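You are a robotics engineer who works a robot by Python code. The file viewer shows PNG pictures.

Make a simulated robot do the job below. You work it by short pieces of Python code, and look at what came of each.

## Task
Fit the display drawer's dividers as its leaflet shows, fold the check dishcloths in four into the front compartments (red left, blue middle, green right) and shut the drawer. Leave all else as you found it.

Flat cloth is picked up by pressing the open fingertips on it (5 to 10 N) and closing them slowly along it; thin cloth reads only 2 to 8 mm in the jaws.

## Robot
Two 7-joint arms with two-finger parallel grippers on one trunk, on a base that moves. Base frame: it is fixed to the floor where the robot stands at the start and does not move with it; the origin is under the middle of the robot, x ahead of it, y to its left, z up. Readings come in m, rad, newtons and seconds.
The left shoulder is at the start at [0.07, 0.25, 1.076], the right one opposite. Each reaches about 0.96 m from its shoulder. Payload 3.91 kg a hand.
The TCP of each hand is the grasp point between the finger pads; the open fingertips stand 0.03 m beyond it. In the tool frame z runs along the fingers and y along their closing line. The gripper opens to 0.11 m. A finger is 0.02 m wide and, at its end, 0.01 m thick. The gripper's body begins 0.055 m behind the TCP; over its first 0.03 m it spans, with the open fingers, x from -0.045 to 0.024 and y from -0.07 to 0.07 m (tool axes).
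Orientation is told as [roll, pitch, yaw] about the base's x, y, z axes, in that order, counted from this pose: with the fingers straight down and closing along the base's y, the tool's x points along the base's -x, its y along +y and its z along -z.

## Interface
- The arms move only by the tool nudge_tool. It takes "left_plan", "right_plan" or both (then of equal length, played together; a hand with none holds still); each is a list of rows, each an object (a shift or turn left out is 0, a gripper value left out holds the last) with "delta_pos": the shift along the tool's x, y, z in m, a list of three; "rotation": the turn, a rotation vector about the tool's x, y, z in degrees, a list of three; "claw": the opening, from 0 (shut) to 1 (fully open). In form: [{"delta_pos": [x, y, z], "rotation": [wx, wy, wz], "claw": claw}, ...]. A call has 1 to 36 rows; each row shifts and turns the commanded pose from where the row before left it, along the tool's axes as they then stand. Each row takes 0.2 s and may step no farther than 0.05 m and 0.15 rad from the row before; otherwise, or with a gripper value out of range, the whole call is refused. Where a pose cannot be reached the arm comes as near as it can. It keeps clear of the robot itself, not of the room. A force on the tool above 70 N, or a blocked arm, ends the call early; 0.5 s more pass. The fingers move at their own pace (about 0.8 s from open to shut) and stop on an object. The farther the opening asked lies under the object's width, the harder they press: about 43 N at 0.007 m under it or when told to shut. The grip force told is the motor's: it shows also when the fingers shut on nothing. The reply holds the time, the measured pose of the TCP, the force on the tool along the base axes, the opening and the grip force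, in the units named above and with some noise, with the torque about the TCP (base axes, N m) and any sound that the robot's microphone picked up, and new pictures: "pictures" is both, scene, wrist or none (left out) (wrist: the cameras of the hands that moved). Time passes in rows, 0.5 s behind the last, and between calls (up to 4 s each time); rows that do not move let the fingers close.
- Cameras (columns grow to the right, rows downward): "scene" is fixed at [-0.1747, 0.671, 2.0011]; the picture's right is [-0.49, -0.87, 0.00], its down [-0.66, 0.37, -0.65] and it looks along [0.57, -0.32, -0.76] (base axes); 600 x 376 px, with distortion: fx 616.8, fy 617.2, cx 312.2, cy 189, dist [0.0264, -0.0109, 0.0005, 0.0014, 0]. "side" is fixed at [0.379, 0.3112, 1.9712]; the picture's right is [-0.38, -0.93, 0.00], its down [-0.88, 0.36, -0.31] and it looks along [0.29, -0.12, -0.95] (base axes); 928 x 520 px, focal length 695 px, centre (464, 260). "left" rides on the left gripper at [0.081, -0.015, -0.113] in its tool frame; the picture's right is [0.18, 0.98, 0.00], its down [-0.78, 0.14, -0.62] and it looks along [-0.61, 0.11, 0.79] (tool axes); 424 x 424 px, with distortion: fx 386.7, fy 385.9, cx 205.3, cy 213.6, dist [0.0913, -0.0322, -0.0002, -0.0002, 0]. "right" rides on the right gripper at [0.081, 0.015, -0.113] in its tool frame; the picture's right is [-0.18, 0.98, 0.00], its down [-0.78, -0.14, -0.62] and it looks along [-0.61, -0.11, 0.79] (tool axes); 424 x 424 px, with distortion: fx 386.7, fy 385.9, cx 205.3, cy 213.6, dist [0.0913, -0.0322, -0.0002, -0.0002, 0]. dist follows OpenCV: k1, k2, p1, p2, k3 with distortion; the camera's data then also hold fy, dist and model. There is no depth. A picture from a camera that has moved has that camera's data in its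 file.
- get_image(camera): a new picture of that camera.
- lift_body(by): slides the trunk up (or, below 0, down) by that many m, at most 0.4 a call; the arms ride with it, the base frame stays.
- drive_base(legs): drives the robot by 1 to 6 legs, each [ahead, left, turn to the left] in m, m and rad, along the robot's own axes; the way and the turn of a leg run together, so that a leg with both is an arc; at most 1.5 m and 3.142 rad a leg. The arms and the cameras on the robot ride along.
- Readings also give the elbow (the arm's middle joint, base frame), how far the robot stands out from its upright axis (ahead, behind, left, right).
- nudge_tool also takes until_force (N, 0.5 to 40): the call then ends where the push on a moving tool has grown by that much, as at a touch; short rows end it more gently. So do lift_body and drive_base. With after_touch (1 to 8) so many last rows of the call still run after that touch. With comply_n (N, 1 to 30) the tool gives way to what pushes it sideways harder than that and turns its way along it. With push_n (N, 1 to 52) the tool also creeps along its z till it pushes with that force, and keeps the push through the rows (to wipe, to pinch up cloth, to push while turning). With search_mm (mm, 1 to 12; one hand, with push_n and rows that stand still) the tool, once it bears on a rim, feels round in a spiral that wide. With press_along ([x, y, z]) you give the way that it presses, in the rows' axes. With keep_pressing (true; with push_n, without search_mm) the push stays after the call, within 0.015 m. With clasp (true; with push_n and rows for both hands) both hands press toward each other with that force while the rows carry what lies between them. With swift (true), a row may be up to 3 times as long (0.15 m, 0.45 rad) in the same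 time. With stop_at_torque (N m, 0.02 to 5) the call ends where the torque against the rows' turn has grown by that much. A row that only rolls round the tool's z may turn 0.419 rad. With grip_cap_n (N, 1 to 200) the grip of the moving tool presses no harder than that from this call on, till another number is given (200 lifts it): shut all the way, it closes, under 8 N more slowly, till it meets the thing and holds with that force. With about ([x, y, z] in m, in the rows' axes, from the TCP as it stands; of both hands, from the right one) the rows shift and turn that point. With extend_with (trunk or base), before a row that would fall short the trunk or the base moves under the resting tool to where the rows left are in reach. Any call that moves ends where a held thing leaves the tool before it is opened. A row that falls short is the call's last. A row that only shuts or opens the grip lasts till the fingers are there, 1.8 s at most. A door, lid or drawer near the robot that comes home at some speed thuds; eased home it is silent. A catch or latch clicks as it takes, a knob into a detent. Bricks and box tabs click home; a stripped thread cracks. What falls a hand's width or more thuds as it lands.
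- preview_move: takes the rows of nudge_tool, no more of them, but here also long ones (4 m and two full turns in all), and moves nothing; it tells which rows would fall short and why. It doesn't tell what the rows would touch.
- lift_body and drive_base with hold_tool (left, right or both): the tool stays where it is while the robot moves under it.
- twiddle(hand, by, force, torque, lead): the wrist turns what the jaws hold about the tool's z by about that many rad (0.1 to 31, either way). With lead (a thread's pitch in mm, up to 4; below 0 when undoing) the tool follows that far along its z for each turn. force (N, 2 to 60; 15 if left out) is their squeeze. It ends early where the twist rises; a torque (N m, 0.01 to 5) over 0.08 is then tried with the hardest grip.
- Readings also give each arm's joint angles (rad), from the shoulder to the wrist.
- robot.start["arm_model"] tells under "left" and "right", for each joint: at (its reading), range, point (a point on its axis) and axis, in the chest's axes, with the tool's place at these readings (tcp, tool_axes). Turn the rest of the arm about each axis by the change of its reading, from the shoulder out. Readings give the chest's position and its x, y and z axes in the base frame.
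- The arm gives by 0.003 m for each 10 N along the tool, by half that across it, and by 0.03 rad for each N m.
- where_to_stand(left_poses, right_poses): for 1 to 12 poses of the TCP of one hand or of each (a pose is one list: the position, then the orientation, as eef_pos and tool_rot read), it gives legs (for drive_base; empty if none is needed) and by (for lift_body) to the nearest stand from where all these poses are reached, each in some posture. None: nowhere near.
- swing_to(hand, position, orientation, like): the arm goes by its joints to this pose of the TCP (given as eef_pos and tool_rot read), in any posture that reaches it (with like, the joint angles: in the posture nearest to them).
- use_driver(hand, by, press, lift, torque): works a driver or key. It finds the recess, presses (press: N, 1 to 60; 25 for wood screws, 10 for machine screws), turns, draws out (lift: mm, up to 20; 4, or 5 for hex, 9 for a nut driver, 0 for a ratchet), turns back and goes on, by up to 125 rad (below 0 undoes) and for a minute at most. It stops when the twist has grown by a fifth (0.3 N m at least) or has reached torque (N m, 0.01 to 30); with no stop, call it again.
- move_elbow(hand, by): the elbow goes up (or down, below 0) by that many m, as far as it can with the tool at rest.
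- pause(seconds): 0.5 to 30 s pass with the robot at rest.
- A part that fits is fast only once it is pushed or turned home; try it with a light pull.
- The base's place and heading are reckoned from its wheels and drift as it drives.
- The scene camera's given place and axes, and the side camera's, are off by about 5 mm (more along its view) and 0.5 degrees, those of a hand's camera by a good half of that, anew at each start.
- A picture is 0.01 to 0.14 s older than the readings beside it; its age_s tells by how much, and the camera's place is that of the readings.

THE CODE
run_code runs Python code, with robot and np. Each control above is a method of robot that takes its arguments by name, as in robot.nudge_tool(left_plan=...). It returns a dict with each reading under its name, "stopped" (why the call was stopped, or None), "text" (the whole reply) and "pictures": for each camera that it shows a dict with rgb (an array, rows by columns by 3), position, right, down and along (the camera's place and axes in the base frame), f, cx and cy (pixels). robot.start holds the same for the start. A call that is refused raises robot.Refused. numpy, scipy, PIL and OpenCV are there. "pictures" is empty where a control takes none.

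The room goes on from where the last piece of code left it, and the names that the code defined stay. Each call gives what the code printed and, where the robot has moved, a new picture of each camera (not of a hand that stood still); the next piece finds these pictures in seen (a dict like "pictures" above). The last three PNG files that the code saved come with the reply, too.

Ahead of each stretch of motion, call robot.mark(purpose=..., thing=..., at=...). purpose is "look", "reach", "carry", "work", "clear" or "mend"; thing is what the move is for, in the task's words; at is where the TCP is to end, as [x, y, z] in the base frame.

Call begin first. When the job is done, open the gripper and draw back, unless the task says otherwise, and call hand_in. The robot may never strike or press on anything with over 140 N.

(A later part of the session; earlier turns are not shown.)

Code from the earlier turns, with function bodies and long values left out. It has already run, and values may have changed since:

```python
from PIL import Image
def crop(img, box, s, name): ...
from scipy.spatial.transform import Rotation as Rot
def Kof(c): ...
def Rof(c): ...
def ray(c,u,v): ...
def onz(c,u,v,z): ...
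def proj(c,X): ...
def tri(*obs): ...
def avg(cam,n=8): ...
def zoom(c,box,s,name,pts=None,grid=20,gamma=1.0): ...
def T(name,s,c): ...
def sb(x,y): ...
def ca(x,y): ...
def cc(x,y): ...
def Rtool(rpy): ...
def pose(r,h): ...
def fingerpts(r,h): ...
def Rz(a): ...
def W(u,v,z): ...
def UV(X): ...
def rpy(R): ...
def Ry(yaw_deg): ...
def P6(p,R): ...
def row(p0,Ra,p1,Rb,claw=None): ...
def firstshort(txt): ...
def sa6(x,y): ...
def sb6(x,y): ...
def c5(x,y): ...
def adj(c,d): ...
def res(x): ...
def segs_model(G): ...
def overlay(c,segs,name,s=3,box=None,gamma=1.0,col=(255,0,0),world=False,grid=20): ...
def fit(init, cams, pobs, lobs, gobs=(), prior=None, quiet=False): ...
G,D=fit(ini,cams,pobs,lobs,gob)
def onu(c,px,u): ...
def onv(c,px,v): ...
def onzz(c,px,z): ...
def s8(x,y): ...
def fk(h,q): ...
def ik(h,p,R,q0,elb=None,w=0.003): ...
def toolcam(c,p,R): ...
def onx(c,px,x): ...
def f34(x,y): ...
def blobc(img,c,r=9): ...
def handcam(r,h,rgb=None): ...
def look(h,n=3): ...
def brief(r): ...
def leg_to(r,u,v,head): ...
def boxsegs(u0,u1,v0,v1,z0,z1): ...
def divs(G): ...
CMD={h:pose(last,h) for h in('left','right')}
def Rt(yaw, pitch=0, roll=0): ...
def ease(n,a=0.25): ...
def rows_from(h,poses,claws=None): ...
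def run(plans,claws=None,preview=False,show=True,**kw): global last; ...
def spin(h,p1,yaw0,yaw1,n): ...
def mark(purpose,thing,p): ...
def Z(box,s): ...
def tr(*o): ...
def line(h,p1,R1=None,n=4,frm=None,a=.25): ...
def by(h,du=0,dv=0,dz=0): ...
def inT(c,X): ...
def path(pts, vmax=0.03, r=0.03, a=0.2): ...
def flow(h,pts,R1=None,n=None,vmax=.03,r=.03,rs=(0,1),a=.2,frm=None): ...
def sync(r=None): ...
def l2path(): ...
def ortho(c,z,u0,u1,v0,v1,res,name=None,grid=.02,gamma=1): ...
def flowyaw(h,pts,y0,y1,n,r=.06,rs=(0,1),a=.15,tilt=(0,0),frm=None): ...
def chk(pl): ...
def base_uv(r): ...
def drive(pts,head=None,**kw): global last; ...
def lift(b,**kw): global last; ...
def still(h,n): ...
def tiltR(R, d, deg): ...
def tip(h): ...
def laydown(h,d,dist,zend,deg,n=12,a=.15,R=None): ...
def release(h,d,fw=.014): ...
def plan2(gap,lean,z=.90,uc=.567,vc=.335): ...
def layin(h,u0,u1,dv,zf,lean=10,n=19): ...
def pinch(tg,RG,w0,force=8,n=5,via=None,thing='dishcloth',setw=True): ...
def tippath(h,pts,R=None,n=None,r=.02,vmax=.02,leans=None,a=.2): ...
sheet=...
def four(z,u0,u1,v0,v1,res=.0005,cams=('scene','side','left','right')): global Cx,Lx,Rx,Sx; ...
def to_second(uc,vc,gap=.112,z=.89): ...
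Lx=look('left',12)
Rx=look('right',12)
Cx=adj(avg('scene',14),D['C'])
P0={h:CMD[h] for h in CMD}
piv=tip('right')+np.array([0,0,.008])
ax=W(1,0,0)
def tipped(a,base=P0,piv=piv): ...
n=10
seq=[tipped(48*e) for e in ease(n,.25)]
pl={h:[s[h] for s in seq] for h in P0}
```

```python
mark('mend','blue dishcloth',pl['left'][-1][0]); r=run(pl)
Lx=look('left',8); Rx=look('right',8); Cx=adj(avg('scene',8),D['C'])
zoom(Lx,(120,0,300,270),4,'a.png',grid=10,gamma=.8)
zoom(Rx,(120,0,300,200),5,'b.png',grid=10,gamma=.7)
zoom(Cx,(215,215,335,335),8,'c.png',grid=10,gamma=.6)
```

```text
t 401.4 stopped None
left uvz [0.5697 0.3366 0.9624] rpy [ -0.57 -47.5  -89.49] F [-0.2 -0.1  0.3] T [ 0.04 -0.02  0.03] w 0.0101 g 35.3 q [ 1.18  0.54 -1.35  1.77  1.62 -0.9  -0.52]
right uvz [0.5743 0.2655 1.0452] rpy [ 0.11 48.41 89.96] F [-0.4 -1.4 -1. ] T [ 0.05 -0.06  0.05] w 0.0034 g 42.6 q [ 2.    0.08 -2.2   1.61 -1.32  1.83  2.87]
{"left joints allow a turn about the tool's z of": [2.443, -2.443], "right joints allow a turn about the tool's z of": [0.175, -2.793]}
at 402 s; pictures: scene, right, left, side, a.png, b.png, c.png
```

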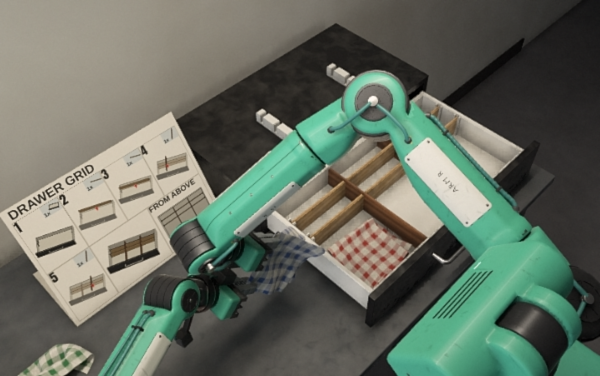

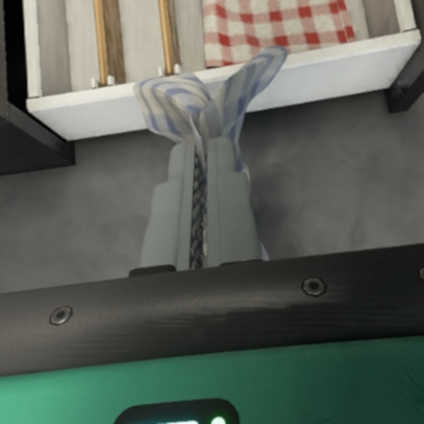

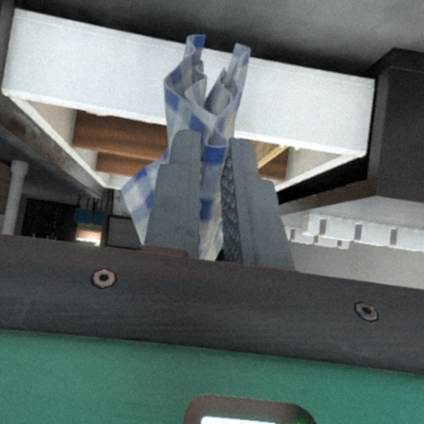

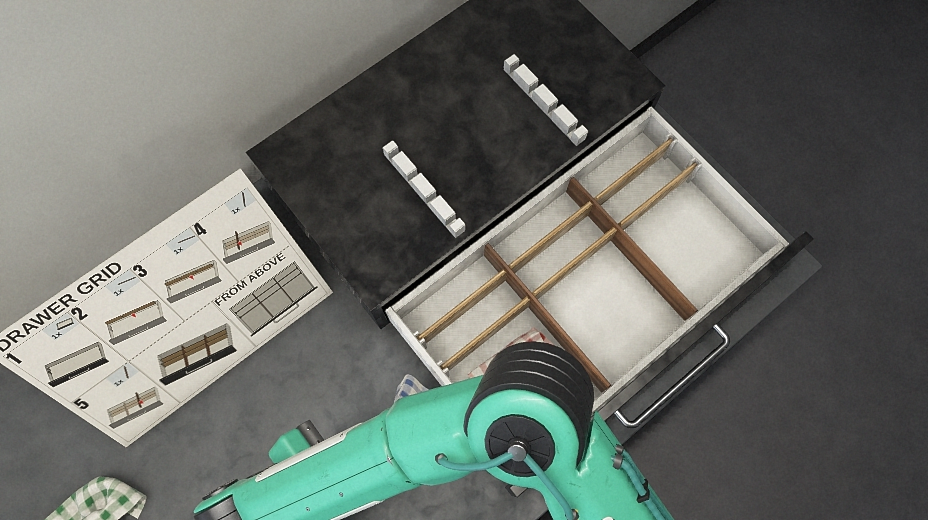

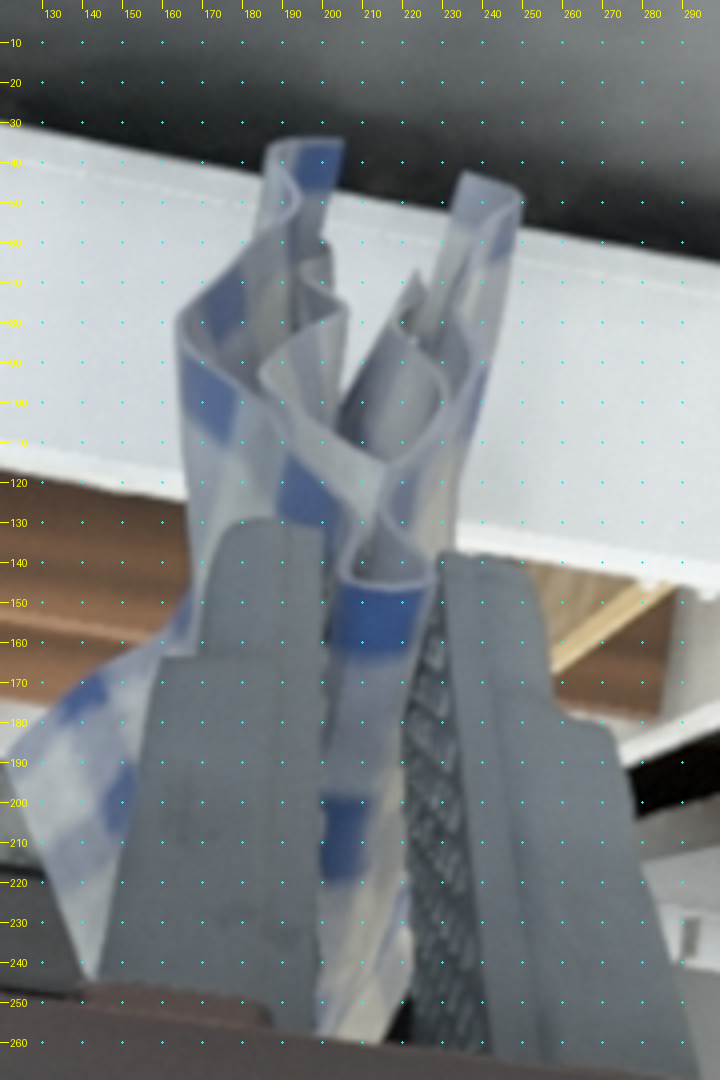

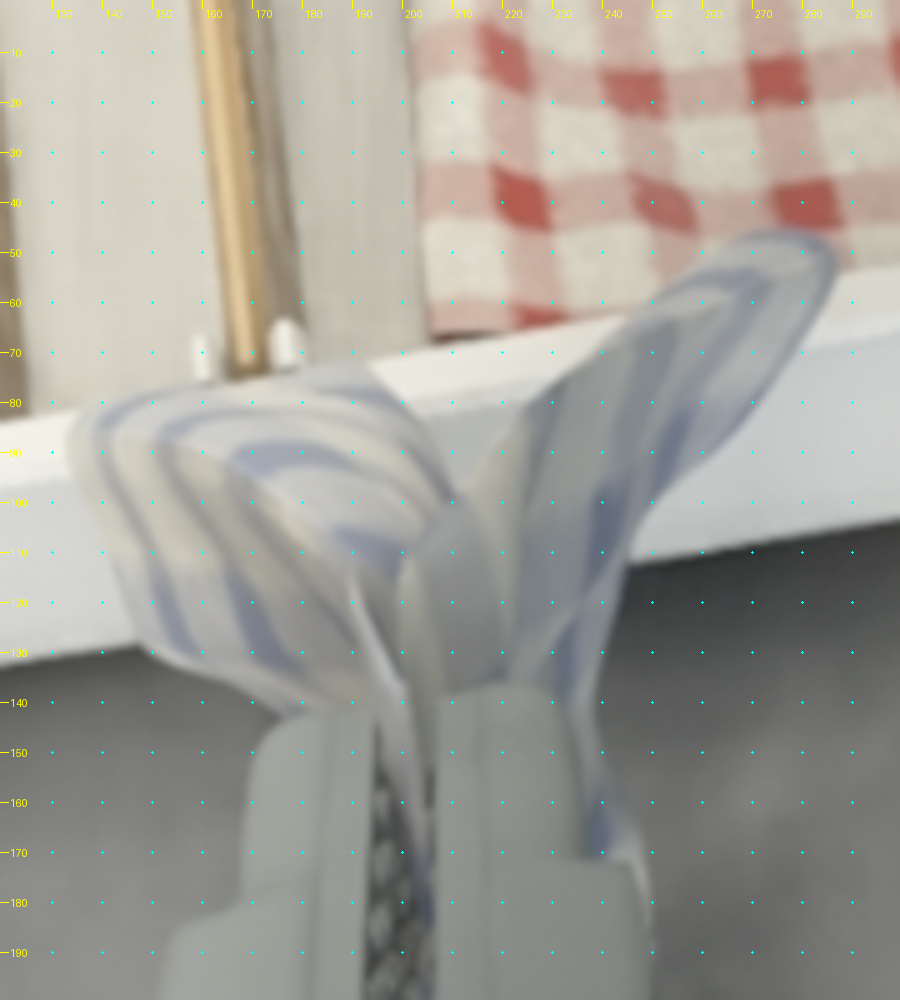

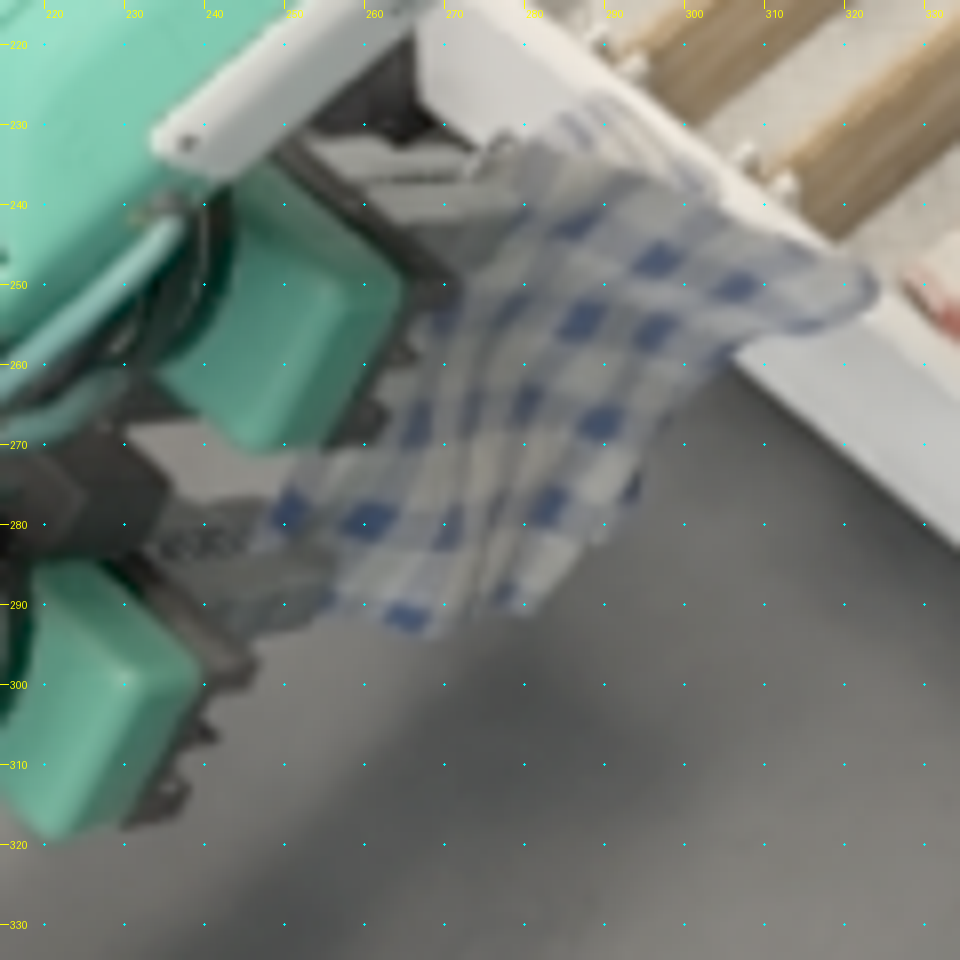

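```python
def ridge(px):
    c=Lx; o=c['position']; d=ray(c,*px); d=np.array(d[-1] if isinstance(d,tuple) else d); d/=np.linalg.norm(d)
    # point on the ray 0.128 m from the right pinch, nearer root
    b=(o-piv)@d; q=b*b-((o-piv)@(o-piv)-.128**2); t=-b-np.sqrt(max(q,0)); X=o+t*d; return c['R'].T@(X-c['p'])
print(ridge((215,146)),ridge((215,116)))
mark('mend','blue dishcloth',CMD['left'][0]); r=run({'left':still('left',2)},{'left':[.02/.11,.03/.11]})
Lx=look('left',2); Lx=look('left',8); Rx=look('right',6); Cx=adj(avg('scene',8),D['C'])
zoom(Lx,(120,0,300,270),4,'a.png',grid=10,gamma=.8)
zoom(Rx,(120,0,300,200),5,'b.png',grid=10,gamma=.7)
zoom(Cx,(215,215,335,335),8,'c.png',grid=10,gamma=.6)
```

```text
[ 0.0172 -0.0019  0.0051] [ 0.0176 -0.0016  0.0284]
t 402.7 stopped None
left uvz [0.5695 0.3367 0.9628] rpy [ -0.57 -47.9  -89.61] F [-0.3  0.1  0.6] T [ 0.05 -0.03  0.03] w 0.0301 g 0.0 q [ 1.17  0.54 -1.35  1.78  1.62 -0.89 -0.52]
right uvz [0.5742 0.2656 1.0454] rpy [ 0.11 48.47 89.96] F [-0.1 -1.3 -1. ] T [ 0.05 -0.02  0.02] w 0.0034 g 43.0 q [ 2.    0.08 -2.2   1.61 -1.32  1.83  2.87]
{"left joints allow a turn about the tool's z of": [2.443, -2.443]}
at 403 s; pictures: scene, left, side, a.png, b.png, c.png
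```

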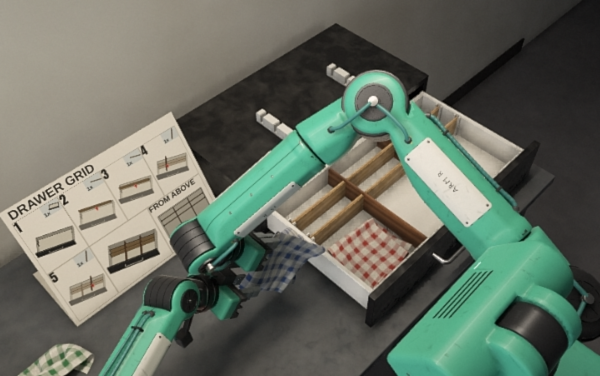

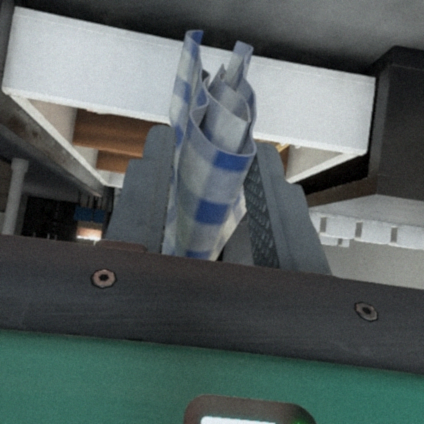

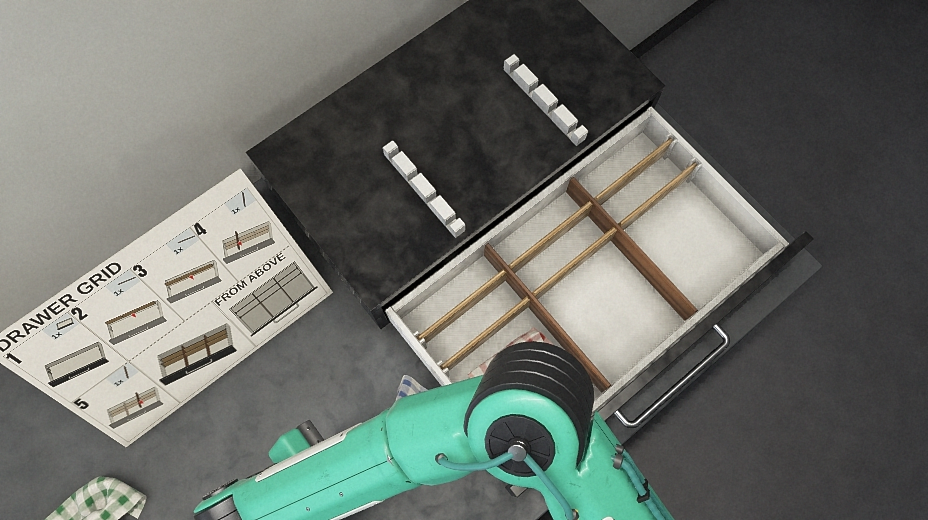

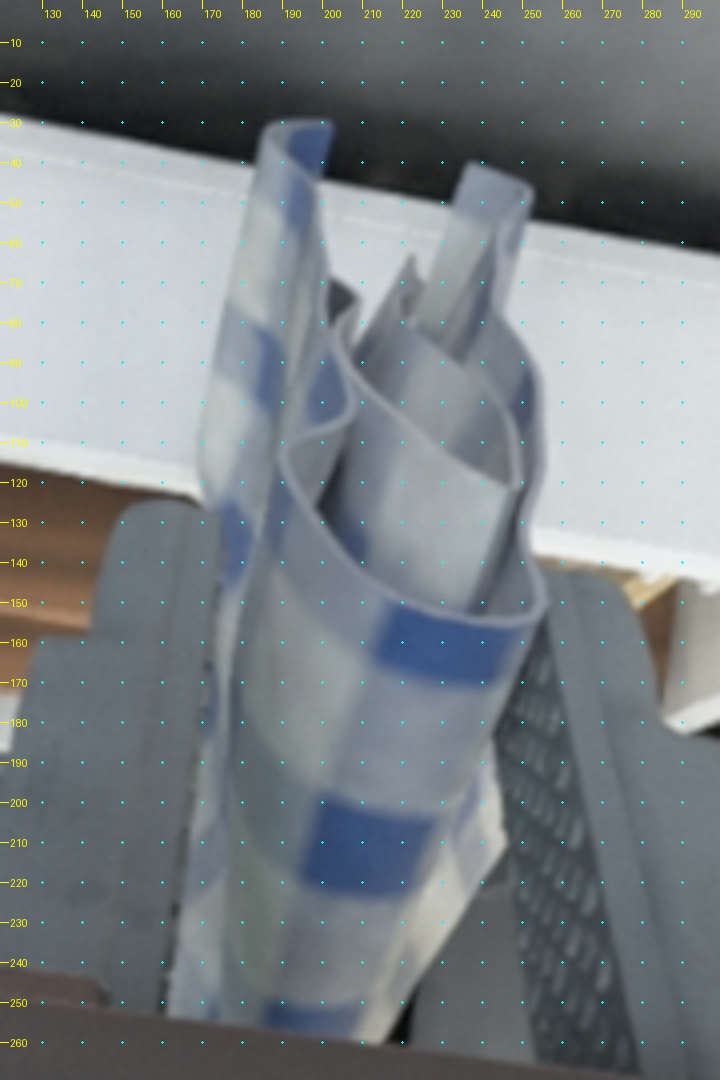

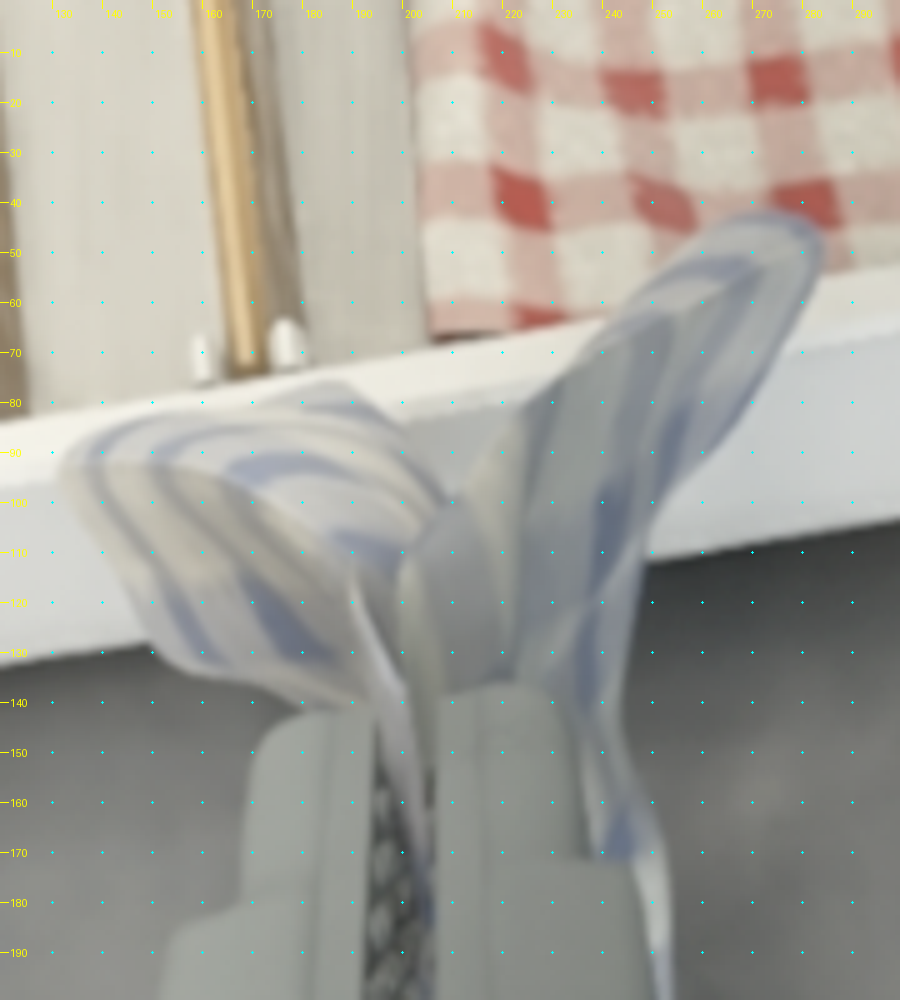

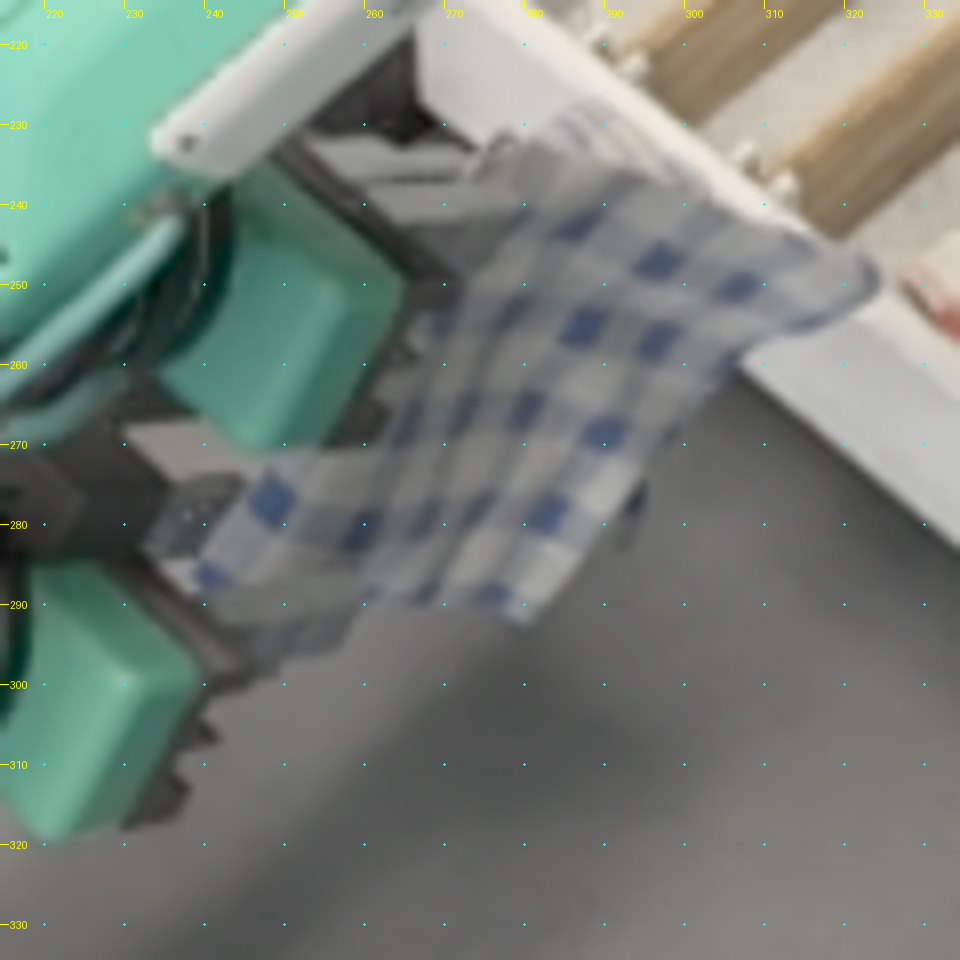

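```python
pL0,RL0=CMD['left']; pR0,RR0=CMD['right']
back=pL0-.035*RL0[:,2]+.004*RL0[:,1]
pre={'left':line('left',back,n=3)+[(back,RL0)]*2,'right':still('right',5)}
n=9; seq=[]
for e in ease(n,.25):
    s=tipped(30*e,{'left':(back+.014*min(1,e*2)*RL0[:,2],RL0),'right':(pR0,RR0)},piv); off=W(0,.02,.035)*e
    seq.append({h:(s[h][0]+off,s[h][1]) for h in s})
pl={h:pre[h]+[s[h] for s in seq] for h in pre}; chk(pl); cl={'left':[None,None,.008/.11]+[None]*(n+2)}
r=run(pl,cl,preview=True)
```

```text
left 14 max step 0.0151 4.39 (8.59)
right 14 max step 0.0054 4.39 (8.59)
every row is in reach
at 403 s; pictures: scene, side
```

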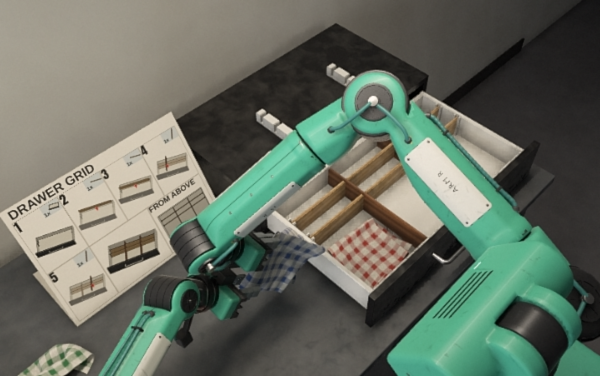

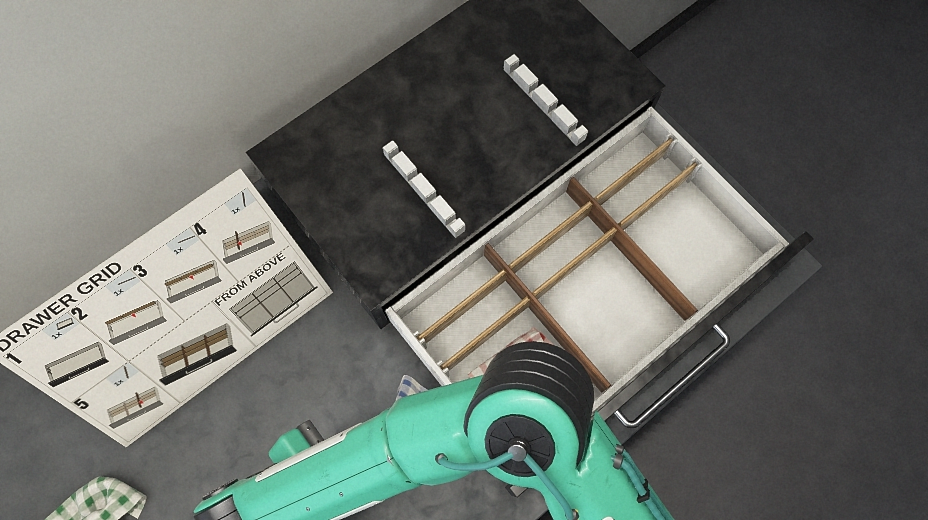

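```python
mark('mend','blue dishcloth',pl['left'][-1][0]); r=run(pl,cl)
def views():
    global Lx,Rx,Cx
    Lx=look('left',2); Lx=look('left',8); Rx=look('right',6); Cx=adj(avg('scene',8),D['C'])
    zoom(Lx,(120,0,300,270),4,'a.png',grid=10,gamma=.8)
    zoom(Rx,(110,0,310,200),4,'b.png',grid=10,gamma=.7)
    zoom(Cx,(195,195,335,335),7,'c.png',grid=10,gamma=.6)
views()
```

```text
t 406.5 stopped None
left uvz [0.5734 0.332  0.967 ] rpy [ -2.18 -77.81 -88.12] F [-0.  -0.1  0.1] T [0. 0. 0.] w 0.0083 g 0.1 q [ 0.83  0.53 -1.07  1.71  2.02 -0.7  -1.08]
right uvz [0.5739 0.292  1.0706] rpy [ 0.8  78.61 90.47] F [-0.6 -1.3 -1.8] T [-0.19 -0.04  0.07] w 0.0034 g 43.2 q [ 2.07 -0.31 -2.54  1.42 -1.18  2.01  2.74]
{"left joints allow a turn about the tool's z of": [1.92, -2.269], "right joints allow a turn about the tool's z of": [0.175, -3.142]}
at 410 s; pictures: scene, right, left, side, a.png, b.png, c.png
```

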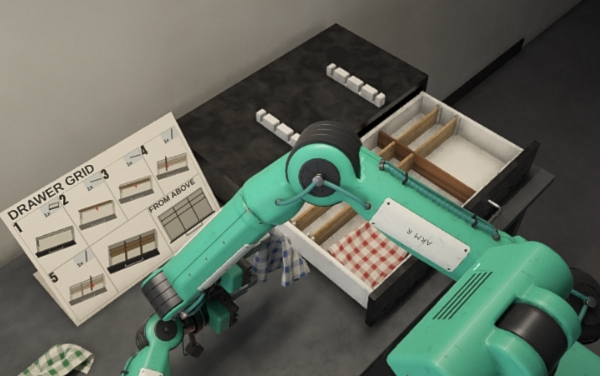

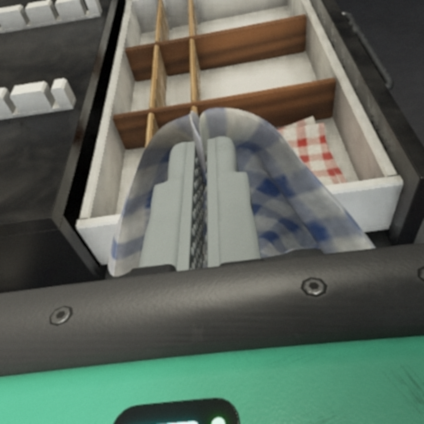

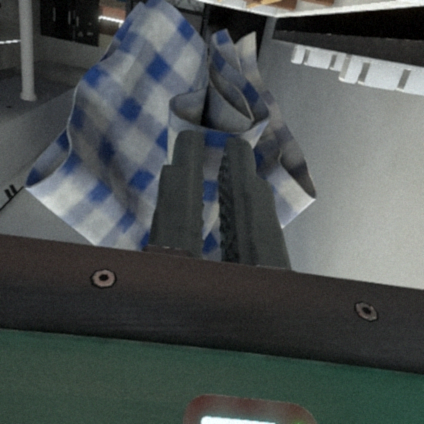

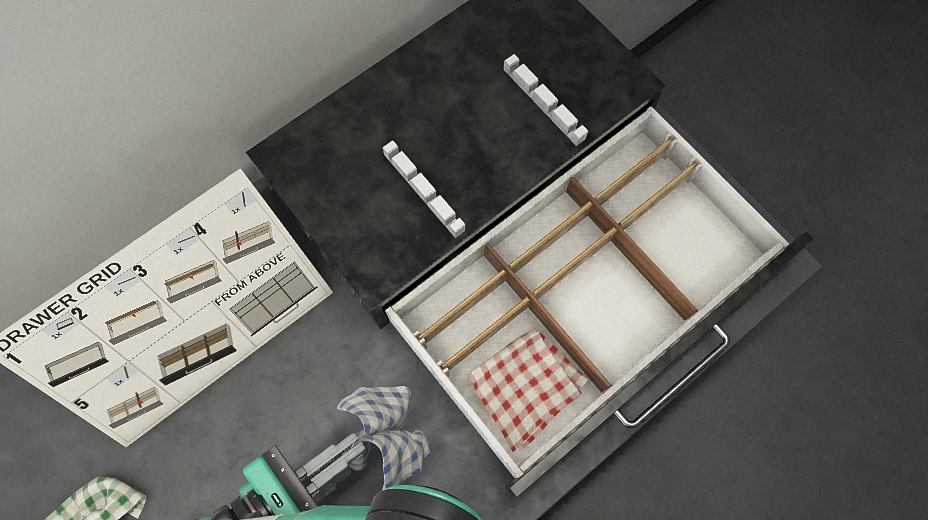

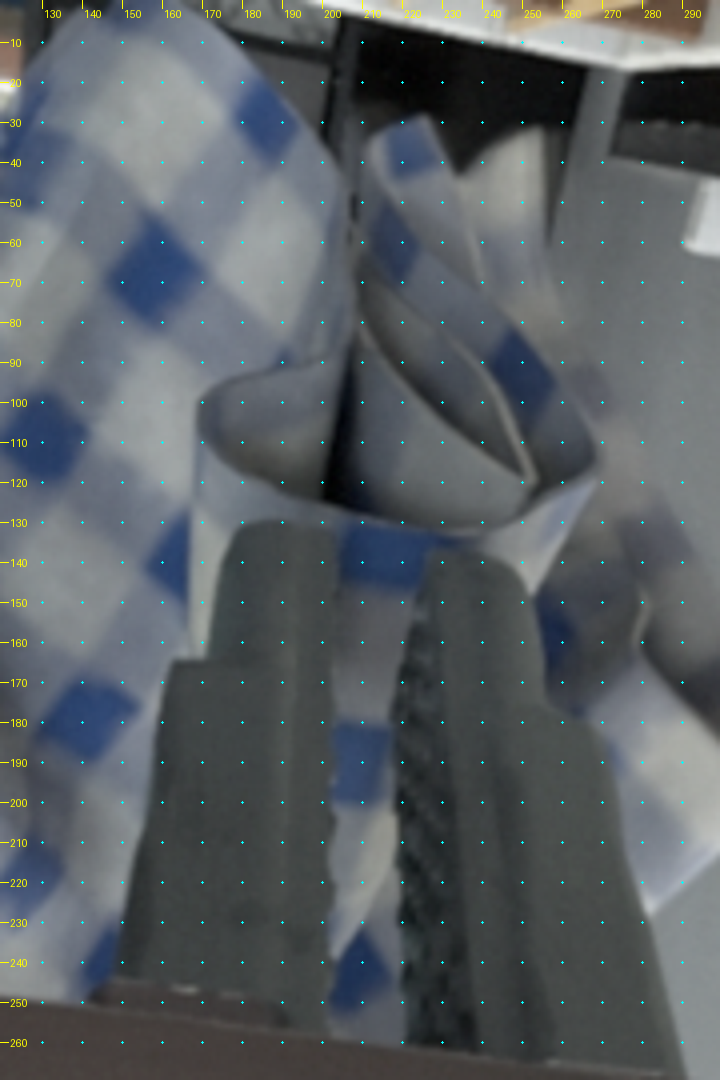

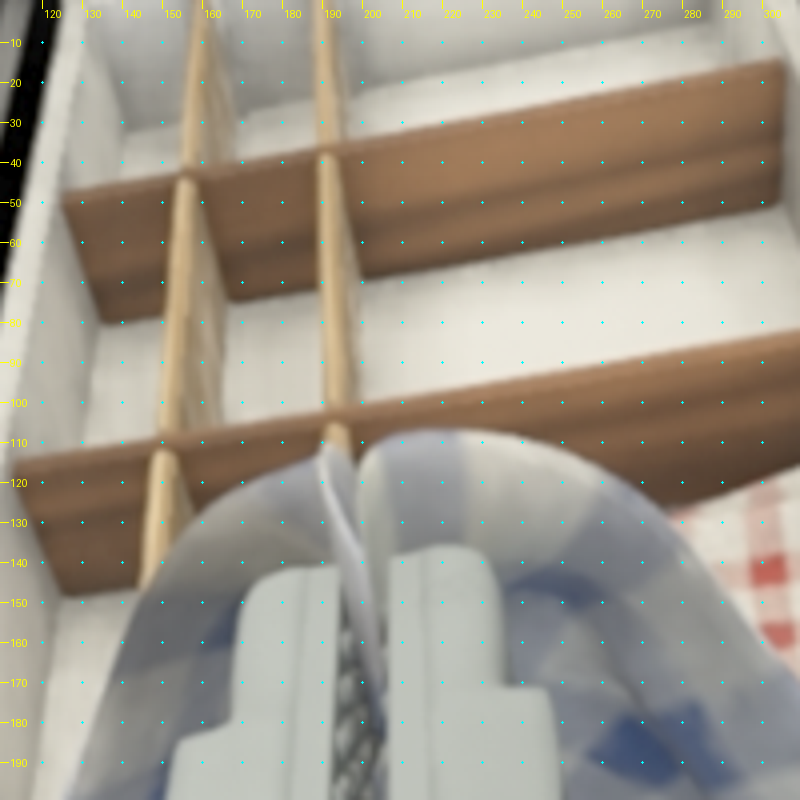

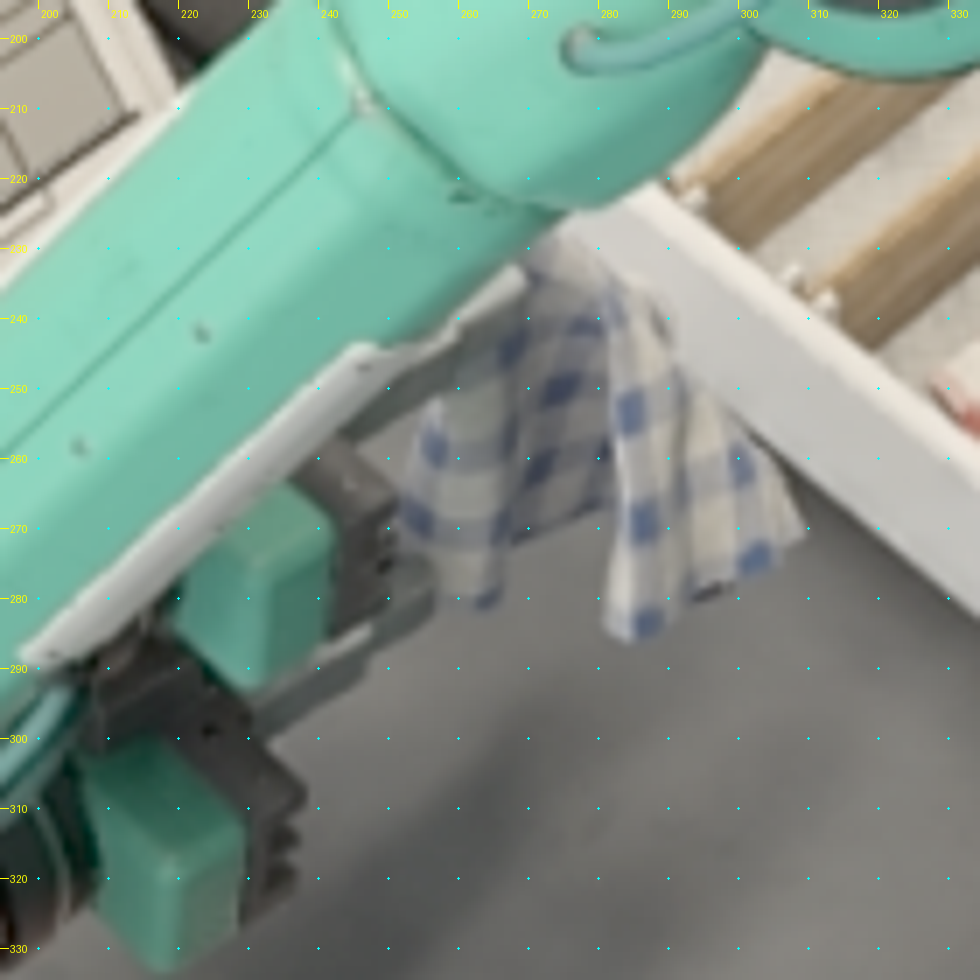

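```python
pL1,RL1=CMD['left']; pR1,RR1=CMD['right']; piv1=piv+W(0,.02,.035)
n=9; seq=[]
for e in ease(n,.25):
    k=np.clip((e-.55)/.45,0,1)
    s=tipped(-22*e,{'left':(pL1+.022*k*RL1[:,2]+.004*e*RL1[:,1],RL1),'right':(pR1,RR1)},piv1); seq.append(s)
pl={h:[s[h] for s in seq] for h in('left','right')}; chk(pl); cl={'left':[None,None,None,.05/.11]+[None]*(n-4)}
mark('mend','blue dishcloth',pl['left'][-1][0]); r=run(pl,cl); views()
```

```text
left 9 max step 0.0066 3.22 (8.59)
right 9 max step 0.0012 3.22 (8.59)
t 412.4 stopped None
left uvz [0.5768 0.3458 0.9852] rpy [ -0.52 -55.98 -89.49] F [ 0.  -0.3  0.2] T [ 0.03  0.   -0.01] w 0.0499 g 0.1 q [ 1.13  0.58 -1.28  1.78  1.75 -0.82 -0.64]
right uvz [0.5745 0.2888 1.0778] rpy [ 0.29 56.72 90.07] F [-0.2 -1.3 -1.2] T [-0.03 -0.03  0.02] w 0.0034 g 43.2 q [ 2.15 -0.14 -2.39  1.52 -1.13  1.8   2.77]
{"left joints allow a turn about the tool's z of": [2.269, -2.269], "right joints allow a turn about the tool's z of": [0.175, -2.618]}
at 413 s; pictures: scene, right, left, side, a.png, b.png, c.png
```

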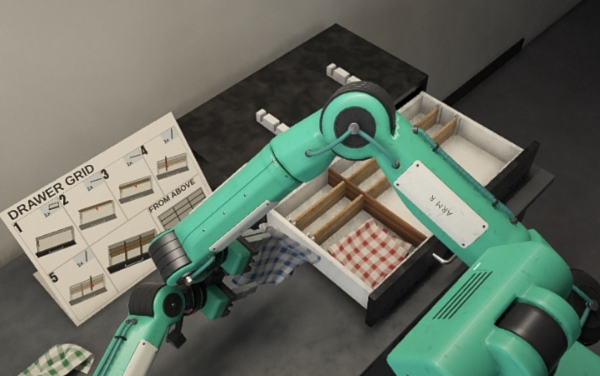

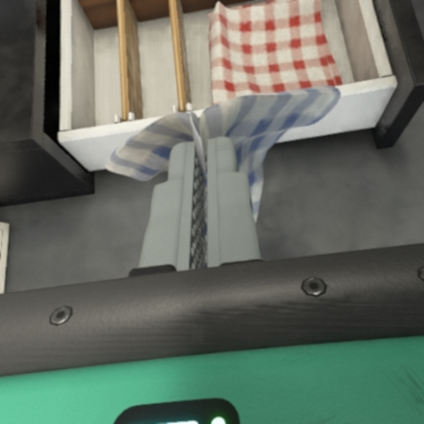

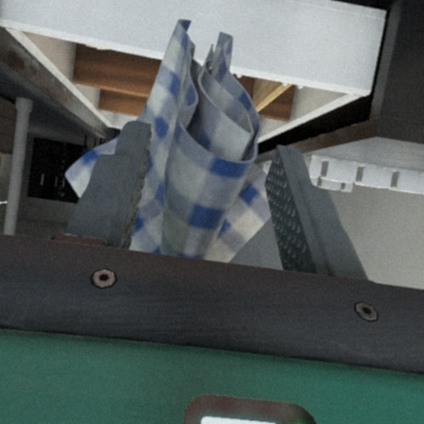

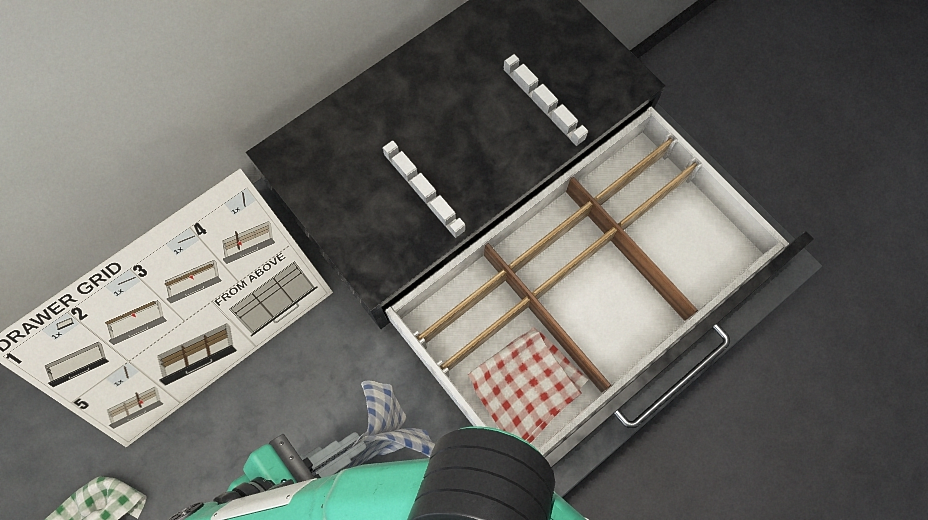

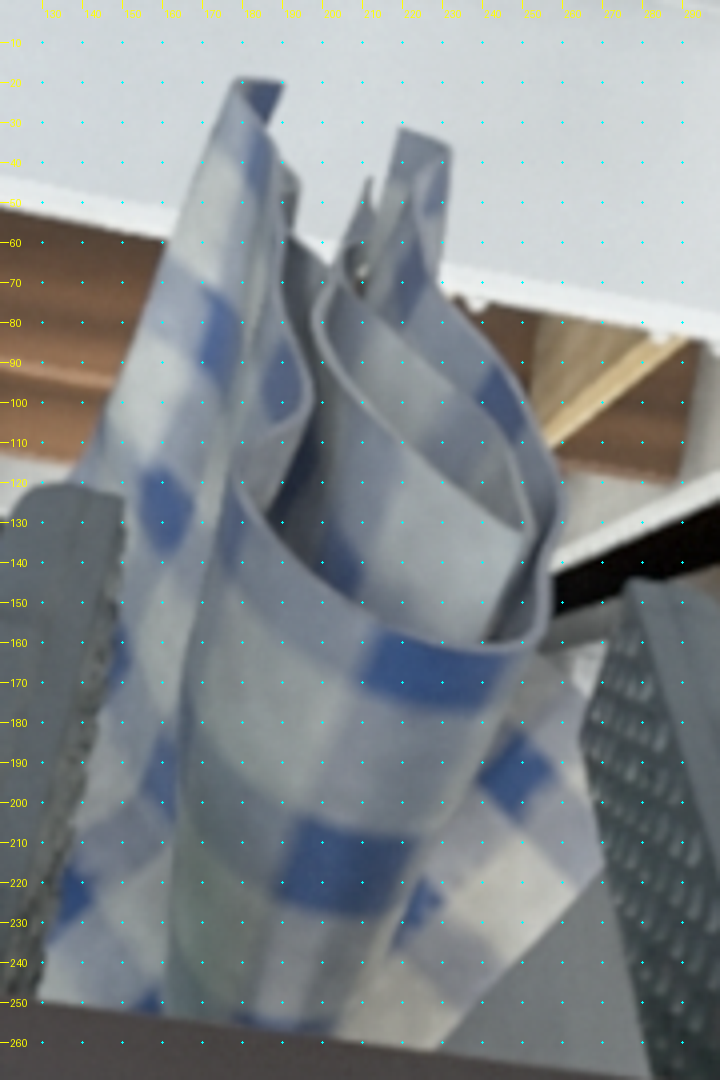

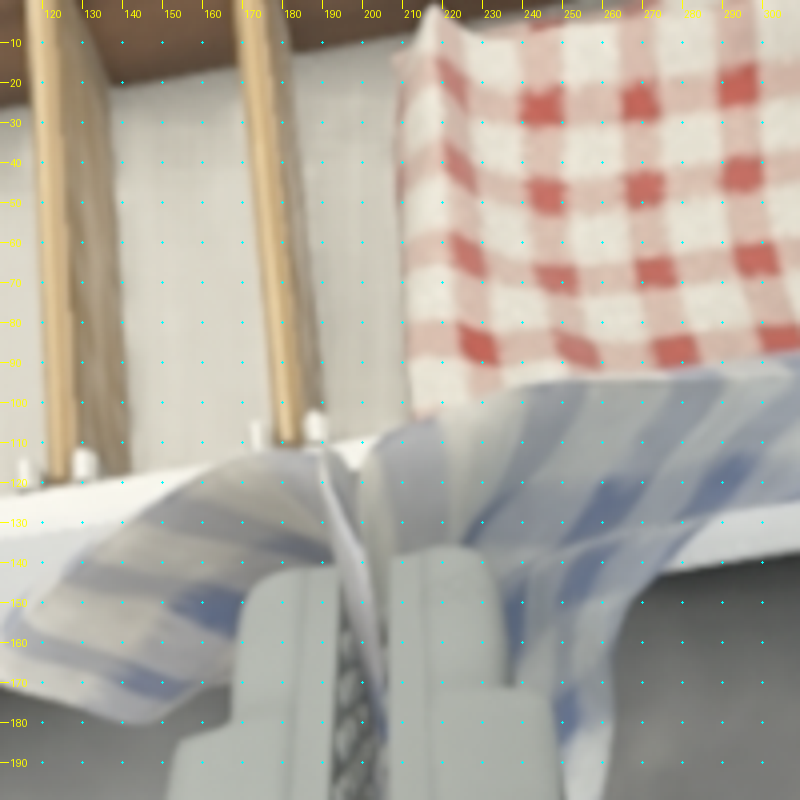

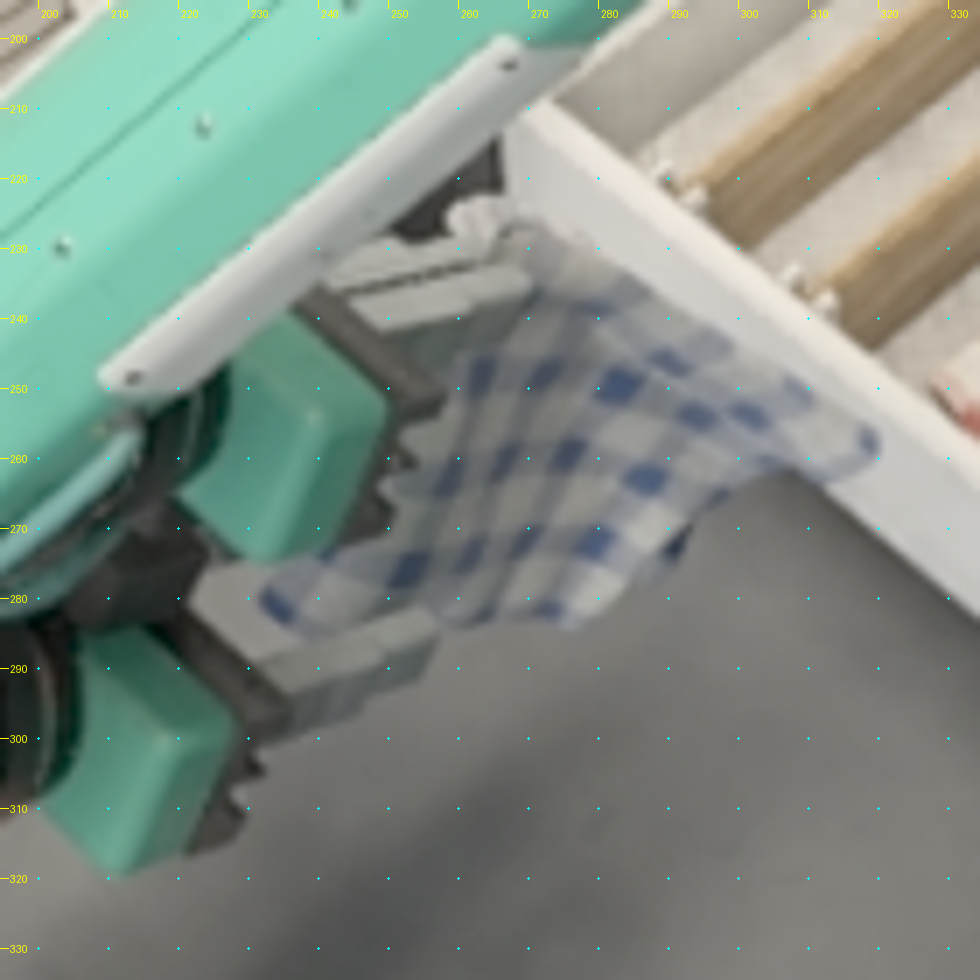

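```python
pL2,RL2=CMD['left']; pR2,RR2=CMD['right']
n=8; seq=[{'left':(pL2+.002*RL2[:,2],RL2),'right':(pR2,RR2)}]*3
for e in ease(n,.25): seq.append(tipped(20*e,{'left':(pL2+(.002+.004*e)*RL2[:,2],RL2),'right':(pR2,RR2)},piv1))
pl={h:[s[h] for s in seq] for h in('left','right')}; cl={'left':[.035/.11,.025/.11,.018/.11]+[None]*n}
mark('mend','blue dishcloth',pl['left'][-1][0]); r=run(pl,cl); views()
```

```text
t 416.2 stopped None
left uvz [0.5772 0.3079 0.9623] rpy [ -2.01 -75.8  -88.52] F [-0.2 -0.   0.3] T [0.03 0.   0.01] w 0.0179 g 0.0 q [ 0.86  0.48 -1.1   1.67  1.96 -0.7  -1.02]
right uvz [0.5738 0.2922 1.0711] rpy [-0.52 76.38 89.15] F [-0.2 -1.3 -1.7] T [-0.17 -0.02  0.02] w 0.0034 g 43.2 q [ 2.08 -0.3  -2.52  1.43 -1.17  1.99  2.75]
{"left joints allow a turn about the tool's z of": [1.92, -2.443], "right joints allow a turn about the tool's z of": [0.175, -2.618]}
at 417 s; pictures: scene, right, left, side, a.png, b.png, c.png
```

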